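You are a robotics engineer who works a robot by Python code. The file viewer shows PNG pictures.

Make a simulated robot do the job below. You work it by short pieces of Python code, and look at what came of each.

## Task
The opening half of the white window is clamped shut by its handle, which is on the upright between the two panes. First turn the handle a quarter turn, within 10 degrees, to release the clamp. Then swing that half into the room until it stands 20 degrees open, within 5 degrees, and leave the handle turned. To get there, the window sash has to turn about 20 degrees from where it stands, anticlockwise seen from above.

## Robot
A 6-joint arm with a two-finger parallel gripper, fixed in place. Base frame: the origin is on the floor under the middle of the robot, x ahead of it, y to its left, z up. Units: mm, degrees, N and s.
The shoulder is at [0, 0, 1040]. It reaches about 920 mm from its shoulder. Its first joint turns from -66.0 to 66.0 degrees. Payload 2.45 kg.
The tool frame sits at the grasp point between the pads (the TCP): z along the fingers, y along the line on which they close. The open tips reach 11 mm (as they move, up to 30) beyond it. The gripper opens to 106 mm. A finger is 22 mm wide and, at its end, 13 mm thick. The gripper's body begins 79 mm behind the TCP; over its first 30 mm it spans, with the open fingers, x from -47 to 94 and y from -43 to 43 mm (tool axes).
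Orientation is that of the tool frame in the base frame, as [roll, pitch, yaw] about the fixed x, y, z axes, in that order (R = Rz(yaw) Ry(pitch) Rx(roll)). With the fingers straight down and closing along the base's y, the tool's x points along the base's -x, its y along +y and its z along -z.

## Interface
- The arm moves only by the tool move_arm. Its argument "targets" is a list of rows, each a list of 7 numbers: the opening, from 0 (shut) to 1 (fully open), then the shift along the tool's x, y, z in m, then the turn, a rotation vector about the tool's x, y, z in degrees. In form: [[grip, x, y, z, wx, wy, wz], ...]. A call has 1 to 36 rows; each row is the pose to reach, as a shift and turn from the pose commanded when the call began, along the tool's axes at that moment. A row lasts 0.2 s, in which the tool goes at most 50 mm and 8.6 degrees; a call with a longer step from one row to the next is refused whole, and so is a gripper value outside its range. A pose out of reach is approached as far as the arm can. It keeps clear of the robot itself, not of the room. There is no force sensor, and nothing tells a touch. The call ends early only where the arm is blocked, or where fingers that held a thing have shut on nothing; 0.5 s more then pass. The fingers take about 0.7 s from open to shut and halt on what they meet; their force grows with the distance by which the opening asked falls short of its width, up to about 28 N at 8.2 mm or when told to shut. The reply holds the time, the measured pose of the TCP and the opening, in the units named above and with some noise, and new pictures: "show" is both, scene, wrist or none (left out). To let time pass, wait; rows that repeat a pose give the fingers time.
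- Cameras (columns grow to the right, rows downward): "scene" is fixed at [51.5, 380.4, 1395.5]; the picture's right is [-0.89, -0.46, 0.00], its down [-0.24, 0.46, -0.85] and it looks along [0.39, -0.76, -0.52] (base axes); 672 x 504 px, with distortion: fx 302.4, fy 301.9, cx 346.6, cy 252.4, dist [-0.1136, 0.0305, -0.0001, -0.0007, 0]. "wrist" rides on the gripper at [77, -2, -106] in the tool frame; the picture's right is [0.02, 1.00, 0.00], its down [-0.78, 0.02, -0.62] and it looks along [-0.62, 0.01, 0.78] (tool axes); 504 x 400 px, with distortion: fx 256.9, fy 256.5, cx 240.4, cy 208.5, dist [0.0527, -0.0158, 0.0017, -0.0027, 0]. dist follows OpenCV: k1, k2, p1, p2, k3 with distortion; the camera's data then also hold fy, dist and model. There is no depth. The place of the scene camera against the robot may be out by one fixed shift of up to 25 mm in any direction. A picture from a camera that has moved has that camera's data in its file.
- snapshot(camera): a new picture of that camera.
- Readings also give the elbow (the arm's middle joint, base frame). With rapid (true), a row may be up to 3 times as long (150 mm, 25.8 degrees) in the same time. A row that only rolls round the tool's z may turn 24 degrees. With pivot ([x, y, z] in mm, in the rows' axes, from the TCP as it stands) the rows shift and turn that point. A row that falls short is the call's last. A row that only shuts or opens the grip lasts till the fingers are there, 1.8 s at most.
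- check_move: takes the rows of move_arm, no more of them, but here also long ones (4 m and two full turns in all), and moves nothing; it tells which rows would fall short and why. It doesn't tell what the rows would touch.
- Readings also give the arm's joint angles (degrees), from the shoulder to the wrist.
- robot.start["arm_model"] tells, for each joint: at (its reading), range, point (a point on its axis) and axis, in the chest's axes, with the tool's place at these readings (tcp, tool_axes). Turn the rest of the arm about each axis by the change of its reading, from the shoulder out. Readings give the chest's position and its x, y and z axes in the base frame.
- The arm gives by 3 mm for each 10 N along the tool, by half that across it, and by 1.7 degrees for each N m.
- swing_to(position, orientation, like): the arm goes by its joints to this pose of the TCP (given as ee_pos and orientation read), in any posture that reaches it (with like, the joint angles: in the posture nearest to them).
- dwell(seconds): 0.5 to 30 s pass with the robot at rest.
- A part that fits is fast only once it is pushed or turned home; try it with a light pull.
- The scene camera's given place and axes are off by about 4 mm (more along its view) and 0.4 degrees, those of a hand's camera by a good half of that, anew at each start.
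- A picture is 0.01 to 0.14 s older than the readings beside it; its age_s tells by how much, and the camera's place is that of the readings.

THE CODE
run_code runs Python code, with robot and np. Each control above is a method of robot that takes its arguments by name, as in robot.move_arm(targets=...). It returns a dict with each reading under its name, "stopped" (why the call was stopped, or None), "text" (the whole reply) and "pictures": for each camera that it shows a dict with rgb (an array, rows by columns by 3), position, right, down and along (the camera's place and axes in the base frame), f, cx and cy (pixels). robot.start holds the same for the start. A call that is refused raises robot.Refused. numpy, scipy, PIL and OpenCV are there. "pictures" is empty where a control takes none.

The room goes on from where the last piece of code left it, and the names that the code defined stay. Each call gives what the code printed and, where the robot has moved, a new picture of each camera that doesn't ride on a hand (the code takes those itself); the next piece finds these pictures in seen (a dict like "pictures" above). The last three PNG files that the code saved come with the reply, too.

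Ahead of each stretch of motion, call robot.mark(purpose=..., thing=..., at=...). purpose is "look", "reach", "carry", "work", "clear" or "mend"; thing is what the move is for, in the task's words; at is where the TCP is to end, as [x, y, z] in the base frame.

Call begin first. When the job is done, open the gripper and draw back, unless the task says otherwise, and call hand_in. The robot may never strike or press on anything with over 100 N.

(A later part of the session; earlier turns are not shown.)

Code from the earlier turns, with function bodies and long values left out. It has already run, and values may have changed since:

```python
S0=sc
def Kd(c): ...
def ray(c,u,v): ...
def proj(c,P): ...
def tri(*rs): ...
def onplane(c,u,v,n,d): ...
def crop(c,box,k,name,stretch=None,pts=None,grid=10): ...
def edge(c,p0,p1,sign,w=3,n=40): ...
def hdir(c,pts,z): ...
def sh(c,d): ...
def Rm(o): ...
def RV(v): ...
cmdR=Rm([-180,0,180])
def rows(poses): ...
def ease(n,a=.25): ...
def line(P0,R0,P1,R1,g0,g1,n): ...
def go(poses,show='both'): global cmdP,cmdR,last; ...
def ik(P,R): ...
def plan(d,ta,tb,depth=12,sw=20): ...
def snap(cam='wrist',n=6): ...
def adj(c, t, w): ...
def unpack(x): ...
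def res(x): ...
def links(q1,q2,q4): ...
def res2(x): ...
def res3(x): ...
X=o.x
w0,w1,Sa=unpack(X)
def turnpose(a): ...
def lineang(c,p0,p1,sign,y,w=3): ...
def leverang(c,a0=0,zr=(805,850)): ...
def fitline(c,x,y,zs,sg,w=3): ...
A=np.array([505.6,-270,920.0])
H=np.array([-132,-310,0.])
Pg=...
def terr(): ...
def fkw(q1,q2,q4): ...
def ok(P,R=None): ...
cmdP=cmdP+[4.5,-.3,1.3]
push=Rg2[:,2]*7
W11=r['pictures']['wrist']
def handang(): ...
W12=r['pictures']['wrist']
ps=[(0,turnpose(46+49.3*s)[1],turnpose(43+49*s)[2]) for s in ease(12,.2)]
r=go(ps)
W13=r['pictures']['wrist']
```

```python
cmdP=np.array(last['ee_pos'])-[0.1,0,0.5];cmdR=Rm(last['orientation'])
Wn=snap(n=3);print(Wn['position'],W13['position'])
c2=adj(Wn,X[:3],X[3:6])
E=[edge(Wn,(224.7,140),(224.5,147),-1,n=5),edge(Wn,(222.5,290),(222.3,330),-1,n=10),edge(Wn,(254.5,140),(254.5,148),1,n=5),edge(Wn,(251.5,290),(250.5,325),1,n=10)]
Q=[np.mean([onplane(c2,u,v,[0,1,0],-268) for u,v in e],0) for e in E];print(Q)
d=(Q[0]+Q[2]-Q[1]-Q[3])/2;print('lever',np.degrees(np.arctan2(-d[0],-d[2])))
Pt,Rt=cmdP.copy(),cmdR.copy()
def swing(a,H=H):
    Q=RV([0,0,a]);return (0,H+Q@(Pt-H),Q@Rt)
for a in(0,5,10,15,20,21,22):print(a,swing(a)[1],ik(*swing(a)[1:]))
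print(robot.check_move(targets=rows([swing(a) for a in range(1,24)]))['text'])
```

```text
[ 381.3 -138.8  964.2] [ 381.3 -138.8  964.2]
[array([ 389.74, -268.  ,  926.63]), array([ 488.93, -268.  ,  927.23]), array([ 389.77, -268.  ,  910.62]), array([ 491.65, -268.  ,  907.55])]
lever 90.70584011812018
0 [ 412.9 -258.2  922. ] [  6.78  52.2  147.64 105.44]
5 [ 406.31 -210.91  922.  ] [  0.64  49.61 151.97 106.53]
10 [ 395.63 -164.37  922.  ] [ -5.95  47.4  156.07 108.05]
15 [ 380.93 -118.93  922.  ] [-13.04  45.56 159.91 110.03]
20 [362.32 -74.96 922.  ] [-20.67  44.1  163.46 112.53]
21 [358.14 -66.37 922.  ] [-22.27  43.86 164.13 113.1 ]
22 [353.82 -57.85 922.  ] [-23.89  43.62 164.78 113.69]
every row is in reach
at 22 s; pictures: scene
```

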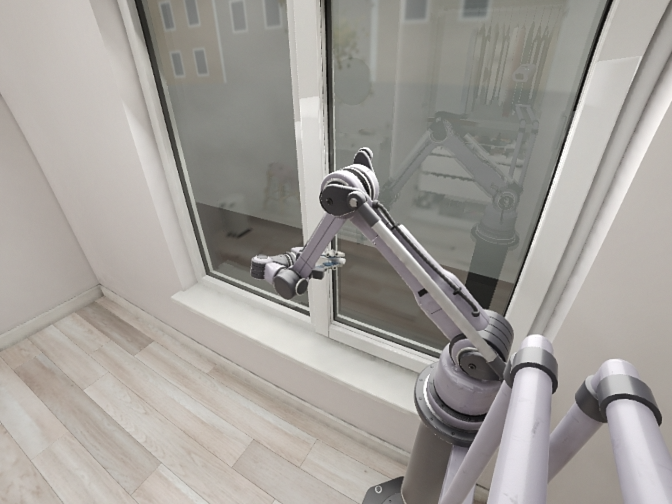

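```python
robot.mark(purpose='work',thing='window sash',at=[float(v) for v in swing(20)[1]])
r=go([swing(a) for a in(.3,.8,1.4,2)]);terr()
W14=r['pictures']['wrist']
crop(W14,(0,0,504,400),2,'b.png',grid=50)
def sashang():
    v=np.array(last['ee_pos'])-H;v0=Pt-H
    return np.degrees(np.arctan2(v[1],v[0])-np.arctan2(v0[1],v0[0])),np.hypot(*v[:2])-np.hypot(*v0[:2])
print(sashang())
```

```text
time: 23.2
ee_pos: [411.6, -238.8, 923.4]
orientation: [-107.2, -6.9, 161.2]
opening: 16.4
joint angles: [4.3, 51.1, 0.0, 149.3, -72.3, 105.9, -2.3]
elbow: [242.1, -18.3, 1234.3]
joints allow a turn about the tool's z of: [170.0, -170.0]
chest position: [0.6, 0.1, 1039.3]
chest axes: [[1.0, 0.0, -0.0002], [0.0, 1.0, 0.0002], [0.0002, -0.0002, 1.0]]
err [0.84 0.41 1.4 ] [ 0.06 -0.13 -0.01]
tool err [-0.49 -1.21 -1.07] [-0.1  -0.03  0.1 ]
(np.float64(2.0316387821368225), np.float64(0.8864095857259144))
at 23 s; pictures: scene, b.png
```

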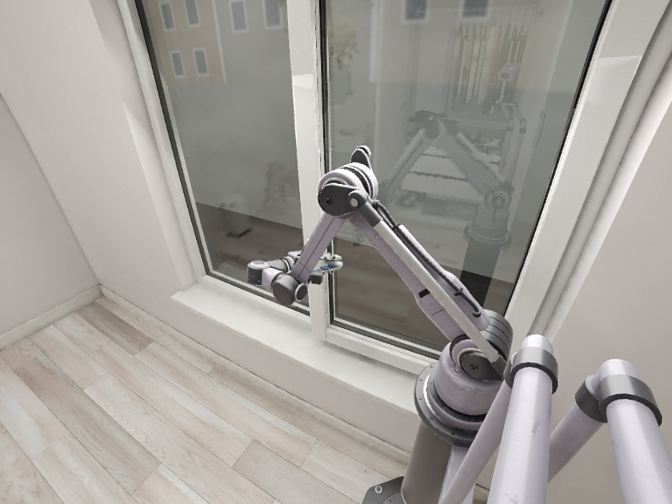

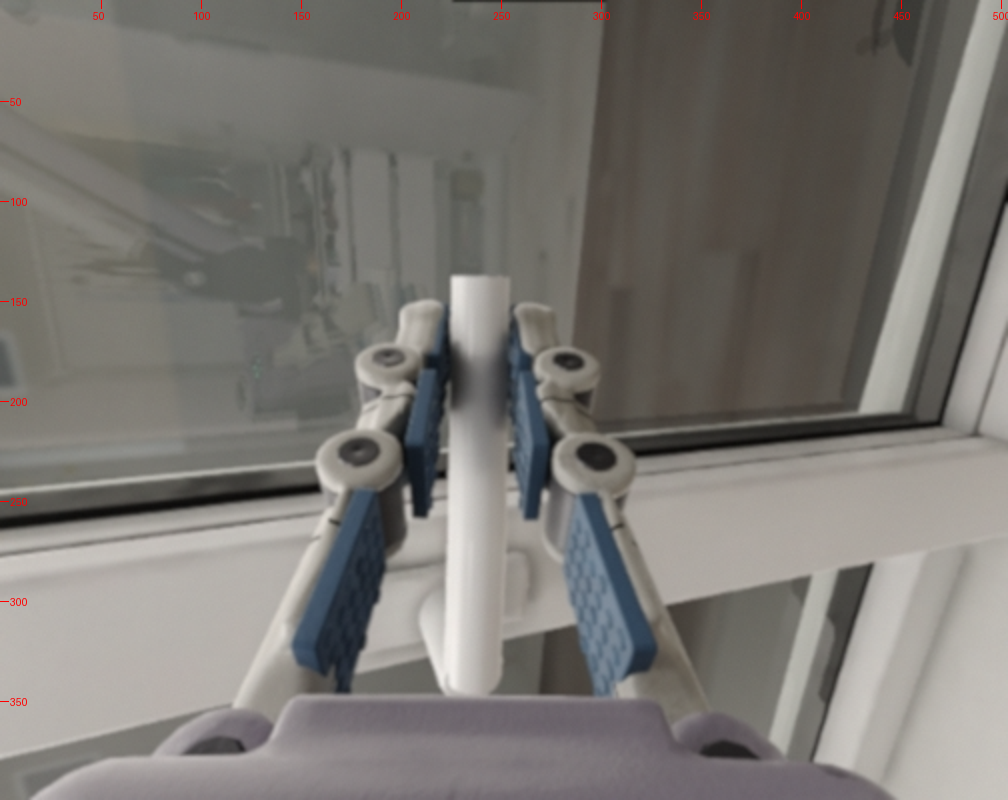

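```python
r=go([swing(2+17.9*s) for s in ease(16,.25)]);terr();print(sashang())
W15=r['pictures']['wrist'];S15=snap('scene',3)
crop(W15,(0,0,504,400),2,'b.png',grid=50)
crop(S15,(200,270,440,450),5,'a.png',grid=20)
```

```text
time: 26.5
ee_pos: [363.3, -77.2, 921.2]
orientation: [-106.7, -7.0, 179.1]
opening: 16.4
joint angles: [-20.4, 44.5, 0.0, 163.6, -72.0, 112.5, -0.2]
elbow: [206.3, 73.6, 1262.3]
joints allow a turn about the tool's z of: [170.0, -170.0]
chest position: [0.4, 0.2, 1039.3]
chest axes: [[1.0, 0.0, 0.0], [0.0, 1.0, 0.0001], [0.0, -0.0001, 1.0]]
err [ 0.57 -1.38 -0.8 ] [-0.4   0.01  0.05]
tool err [-0.68  0.29  1.52] [ 0.4 -0.  -0. ]
(np.float64(19.74396958210919), np.float64(-0.07428933767766921))
at 27 s; pictures: scene, b.png, a.png
```

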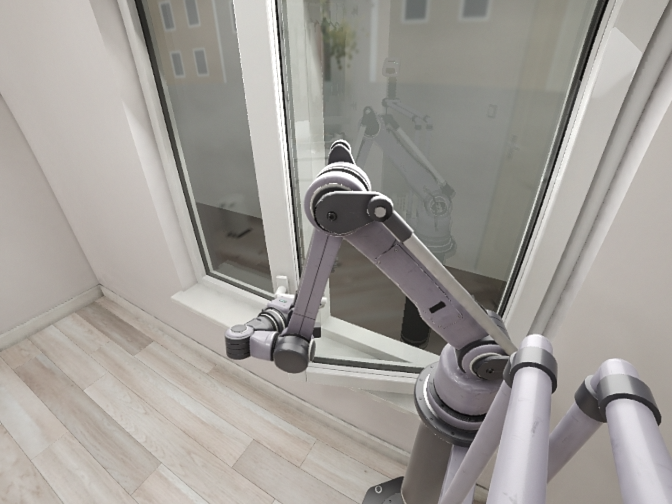

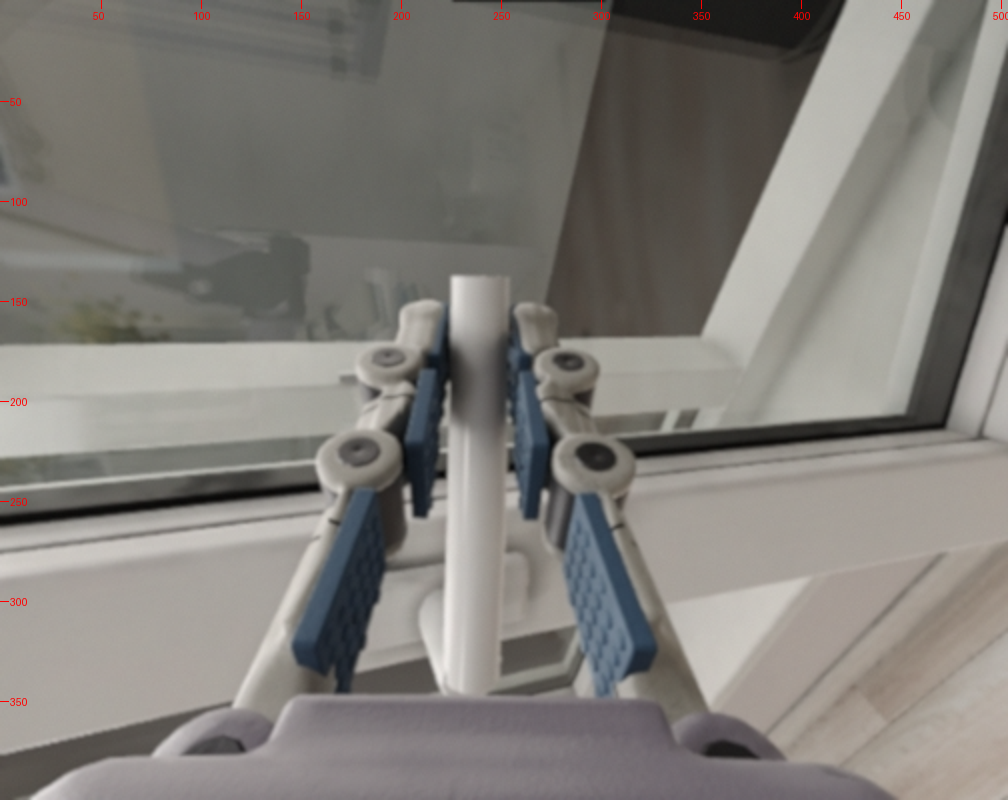

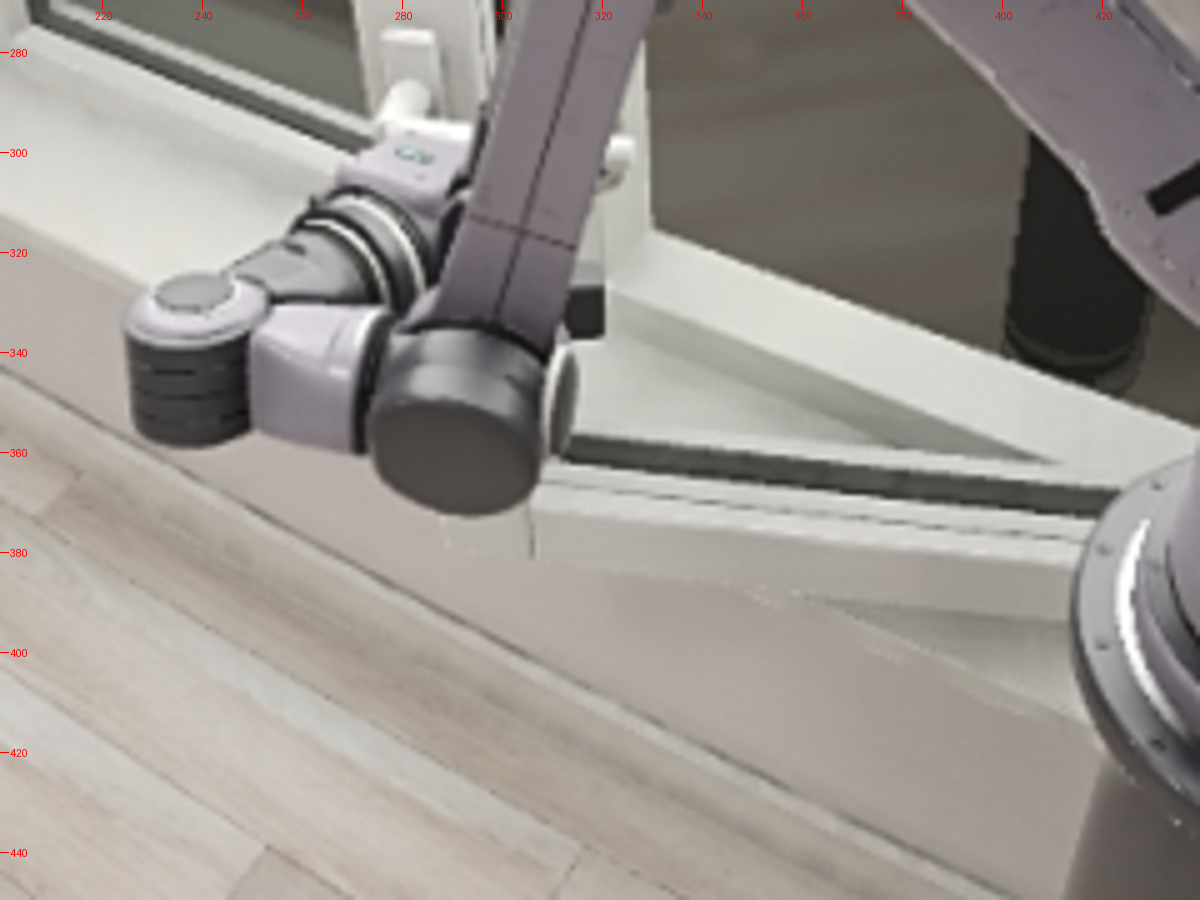

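```python
def railang(S_):
    return hdir(Sa,edge(S_,(316,362),(416,373),1),582)
ra=railang(S15);print(ra)
P_,R_=cmdP.copy(),cmdR.copy()
ret=[(.45,P_,R_)]+[(.45+.55*min(1,s*1.1),RV([0,0,20*s])@P_+[0,0,36*s],RV([0,0,21.5*s])@R_) for s in ease(9,.3)]
print(np.max([ik(P,R) for _,P,R in ret],0),ret[-1][1])
c=robot.check_move(targets=rows(ret));print(c['text'])
if abs(ra[0]-20)<2 and 'every row' in c['text']:
    robot.mark(purpose='clear',thing='window handle',at=[float(v) for v in ret[-1][1]])
    r=go(ret)
    W16=snap(n=3);S16=snap('scene',3)
    crop(W16,(0,0,504,400),2,'b.png',grid=50)
    crop(S16,(200,250,440,450),5,'a.png',grid=20)
```

```text
(np.float64(20.016928220712508), np.float64(-302.3058690071076), np.float64(0.5194431638604805), array([ 425.73, -147.02,  582.  ]), array([ 122.67, -256.54,  582.  ]))
[-20.52  44.13 163.39 112.48] [366.79  52.81 958.  ]
every row is in reach
time: 29.4
ee_pos: [366.5, 51.9, 954.1]
orientation: [-106.7, -7.4, -159.5]
opening: 105.9
joint angles: [-40.8, 37.4, 0.0, 158.5, -72.2, 111.6, -1.0]
elbow: [141.7, 124.2, 1288.0]
joints allow a turn about the tool's z of: [170.0, -170.0]
chest position: [0.4, 0.3, 1039.3]
chest axes: [[1.0, 0.0, 0.0], [0.0, 1.0, 0.0], [0.0, 0.0, 1.0]]
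err [-0.29 -0.91 -3.9 ] [-0.51  0.24 -0.05]
at 29 s; pictures: scene, b.png, a.png
```

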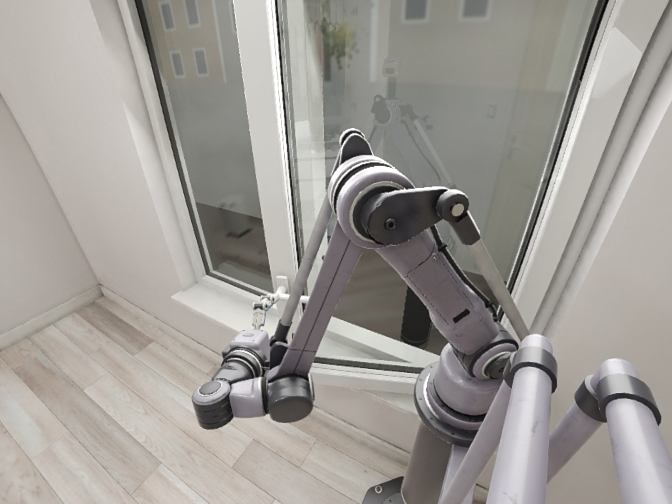

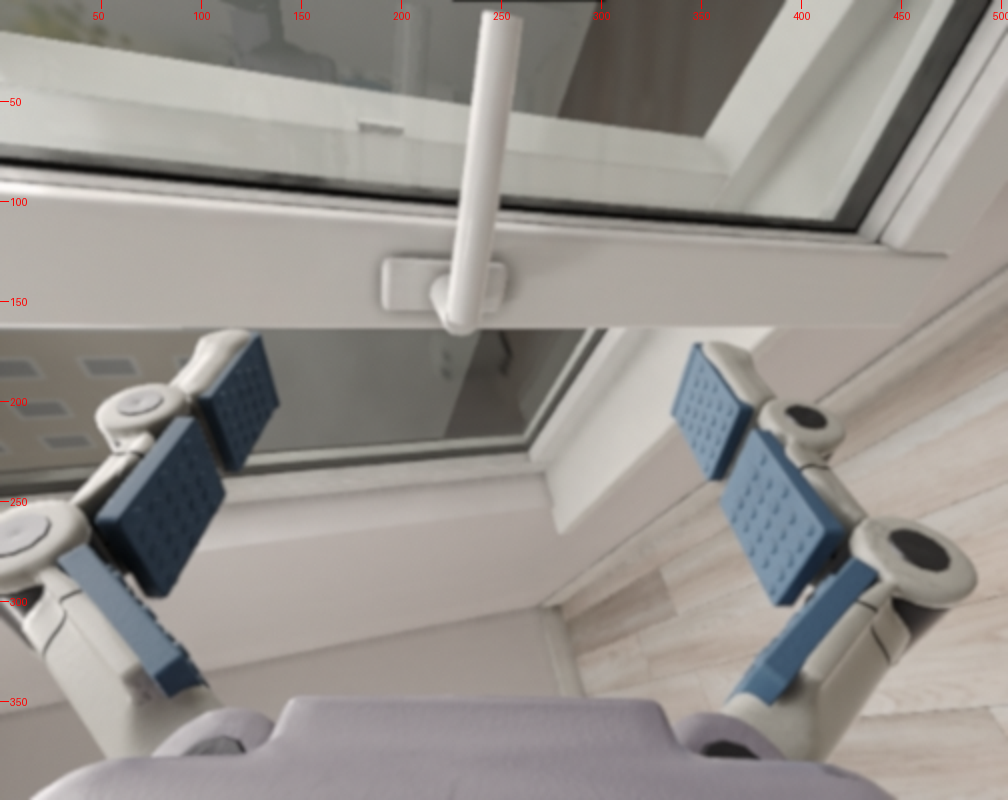

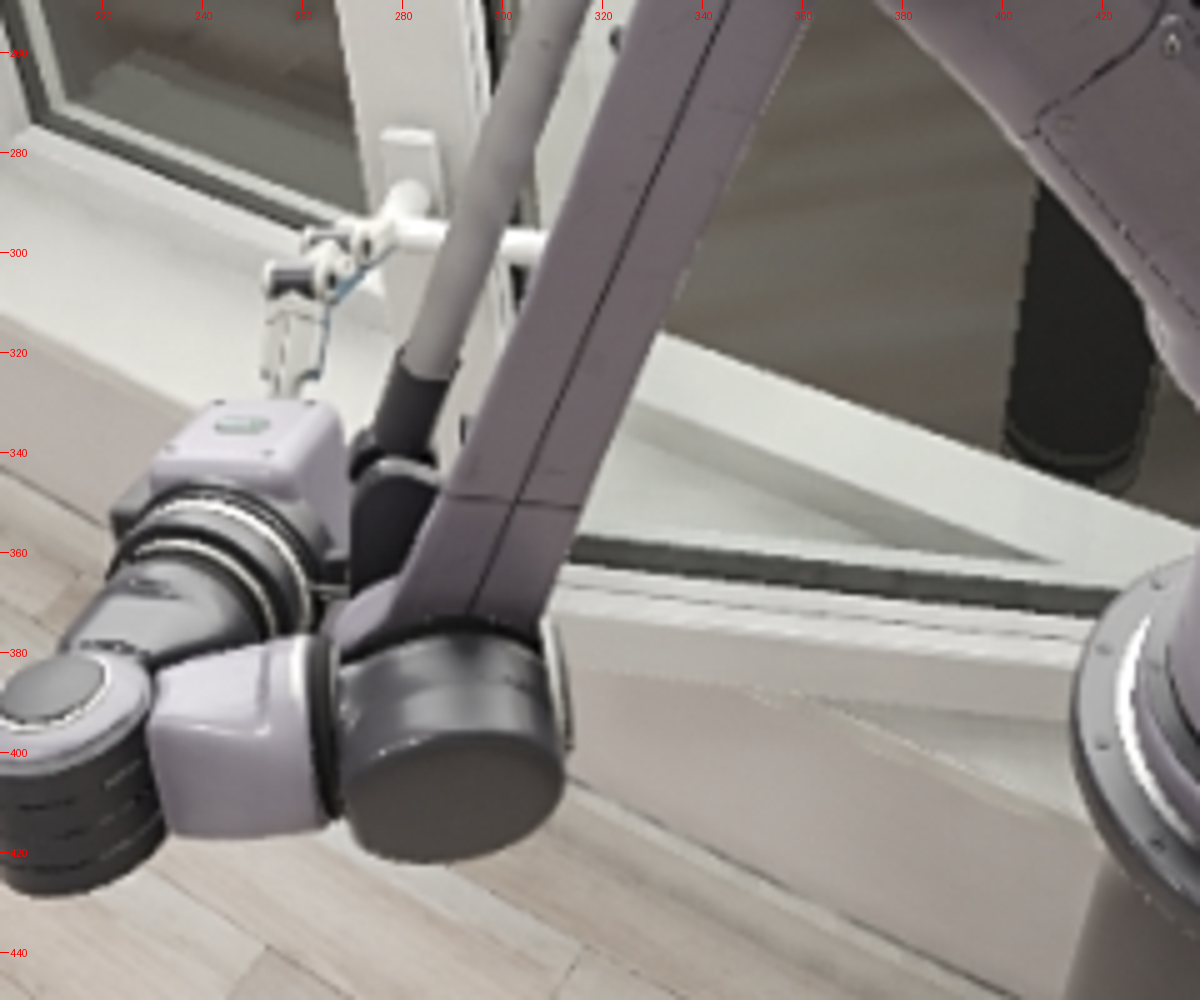

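```python
Sf=snap('scene',3);Wf=snap(n=3)
print('sash',railang(Sf)[0]-hdir(Sa,edge(S0,(336,320),(436,357),1),582)[0])
Q=RV([0,0,19.8]);n=Q@[0,1,0];Af=H+Q@(A-H);c2=adj(Wf,X[:3],X[3:6])
a=onplane(c2,250,15,n,n@Af);b=onplane(c2,231.5,148,n,n@Af);d=Q.T@(a-b)
print(a,b,'lever',np.degrees(np.arctan2(-d[0],-d[2])),'TCP clearance',(np.array(last['ee_pos'])-Af)@n)
```

```text
sash 20.127721343941655
[345.6  -95.54 916.57] [446.36 -59.27 916.64] lever 89.96100714893238 TCP clearance 131.64389704225644
at 29 s; pictures: none, as the robot has not moved
```

Request:
hand_in()

```text
Handed in.
```

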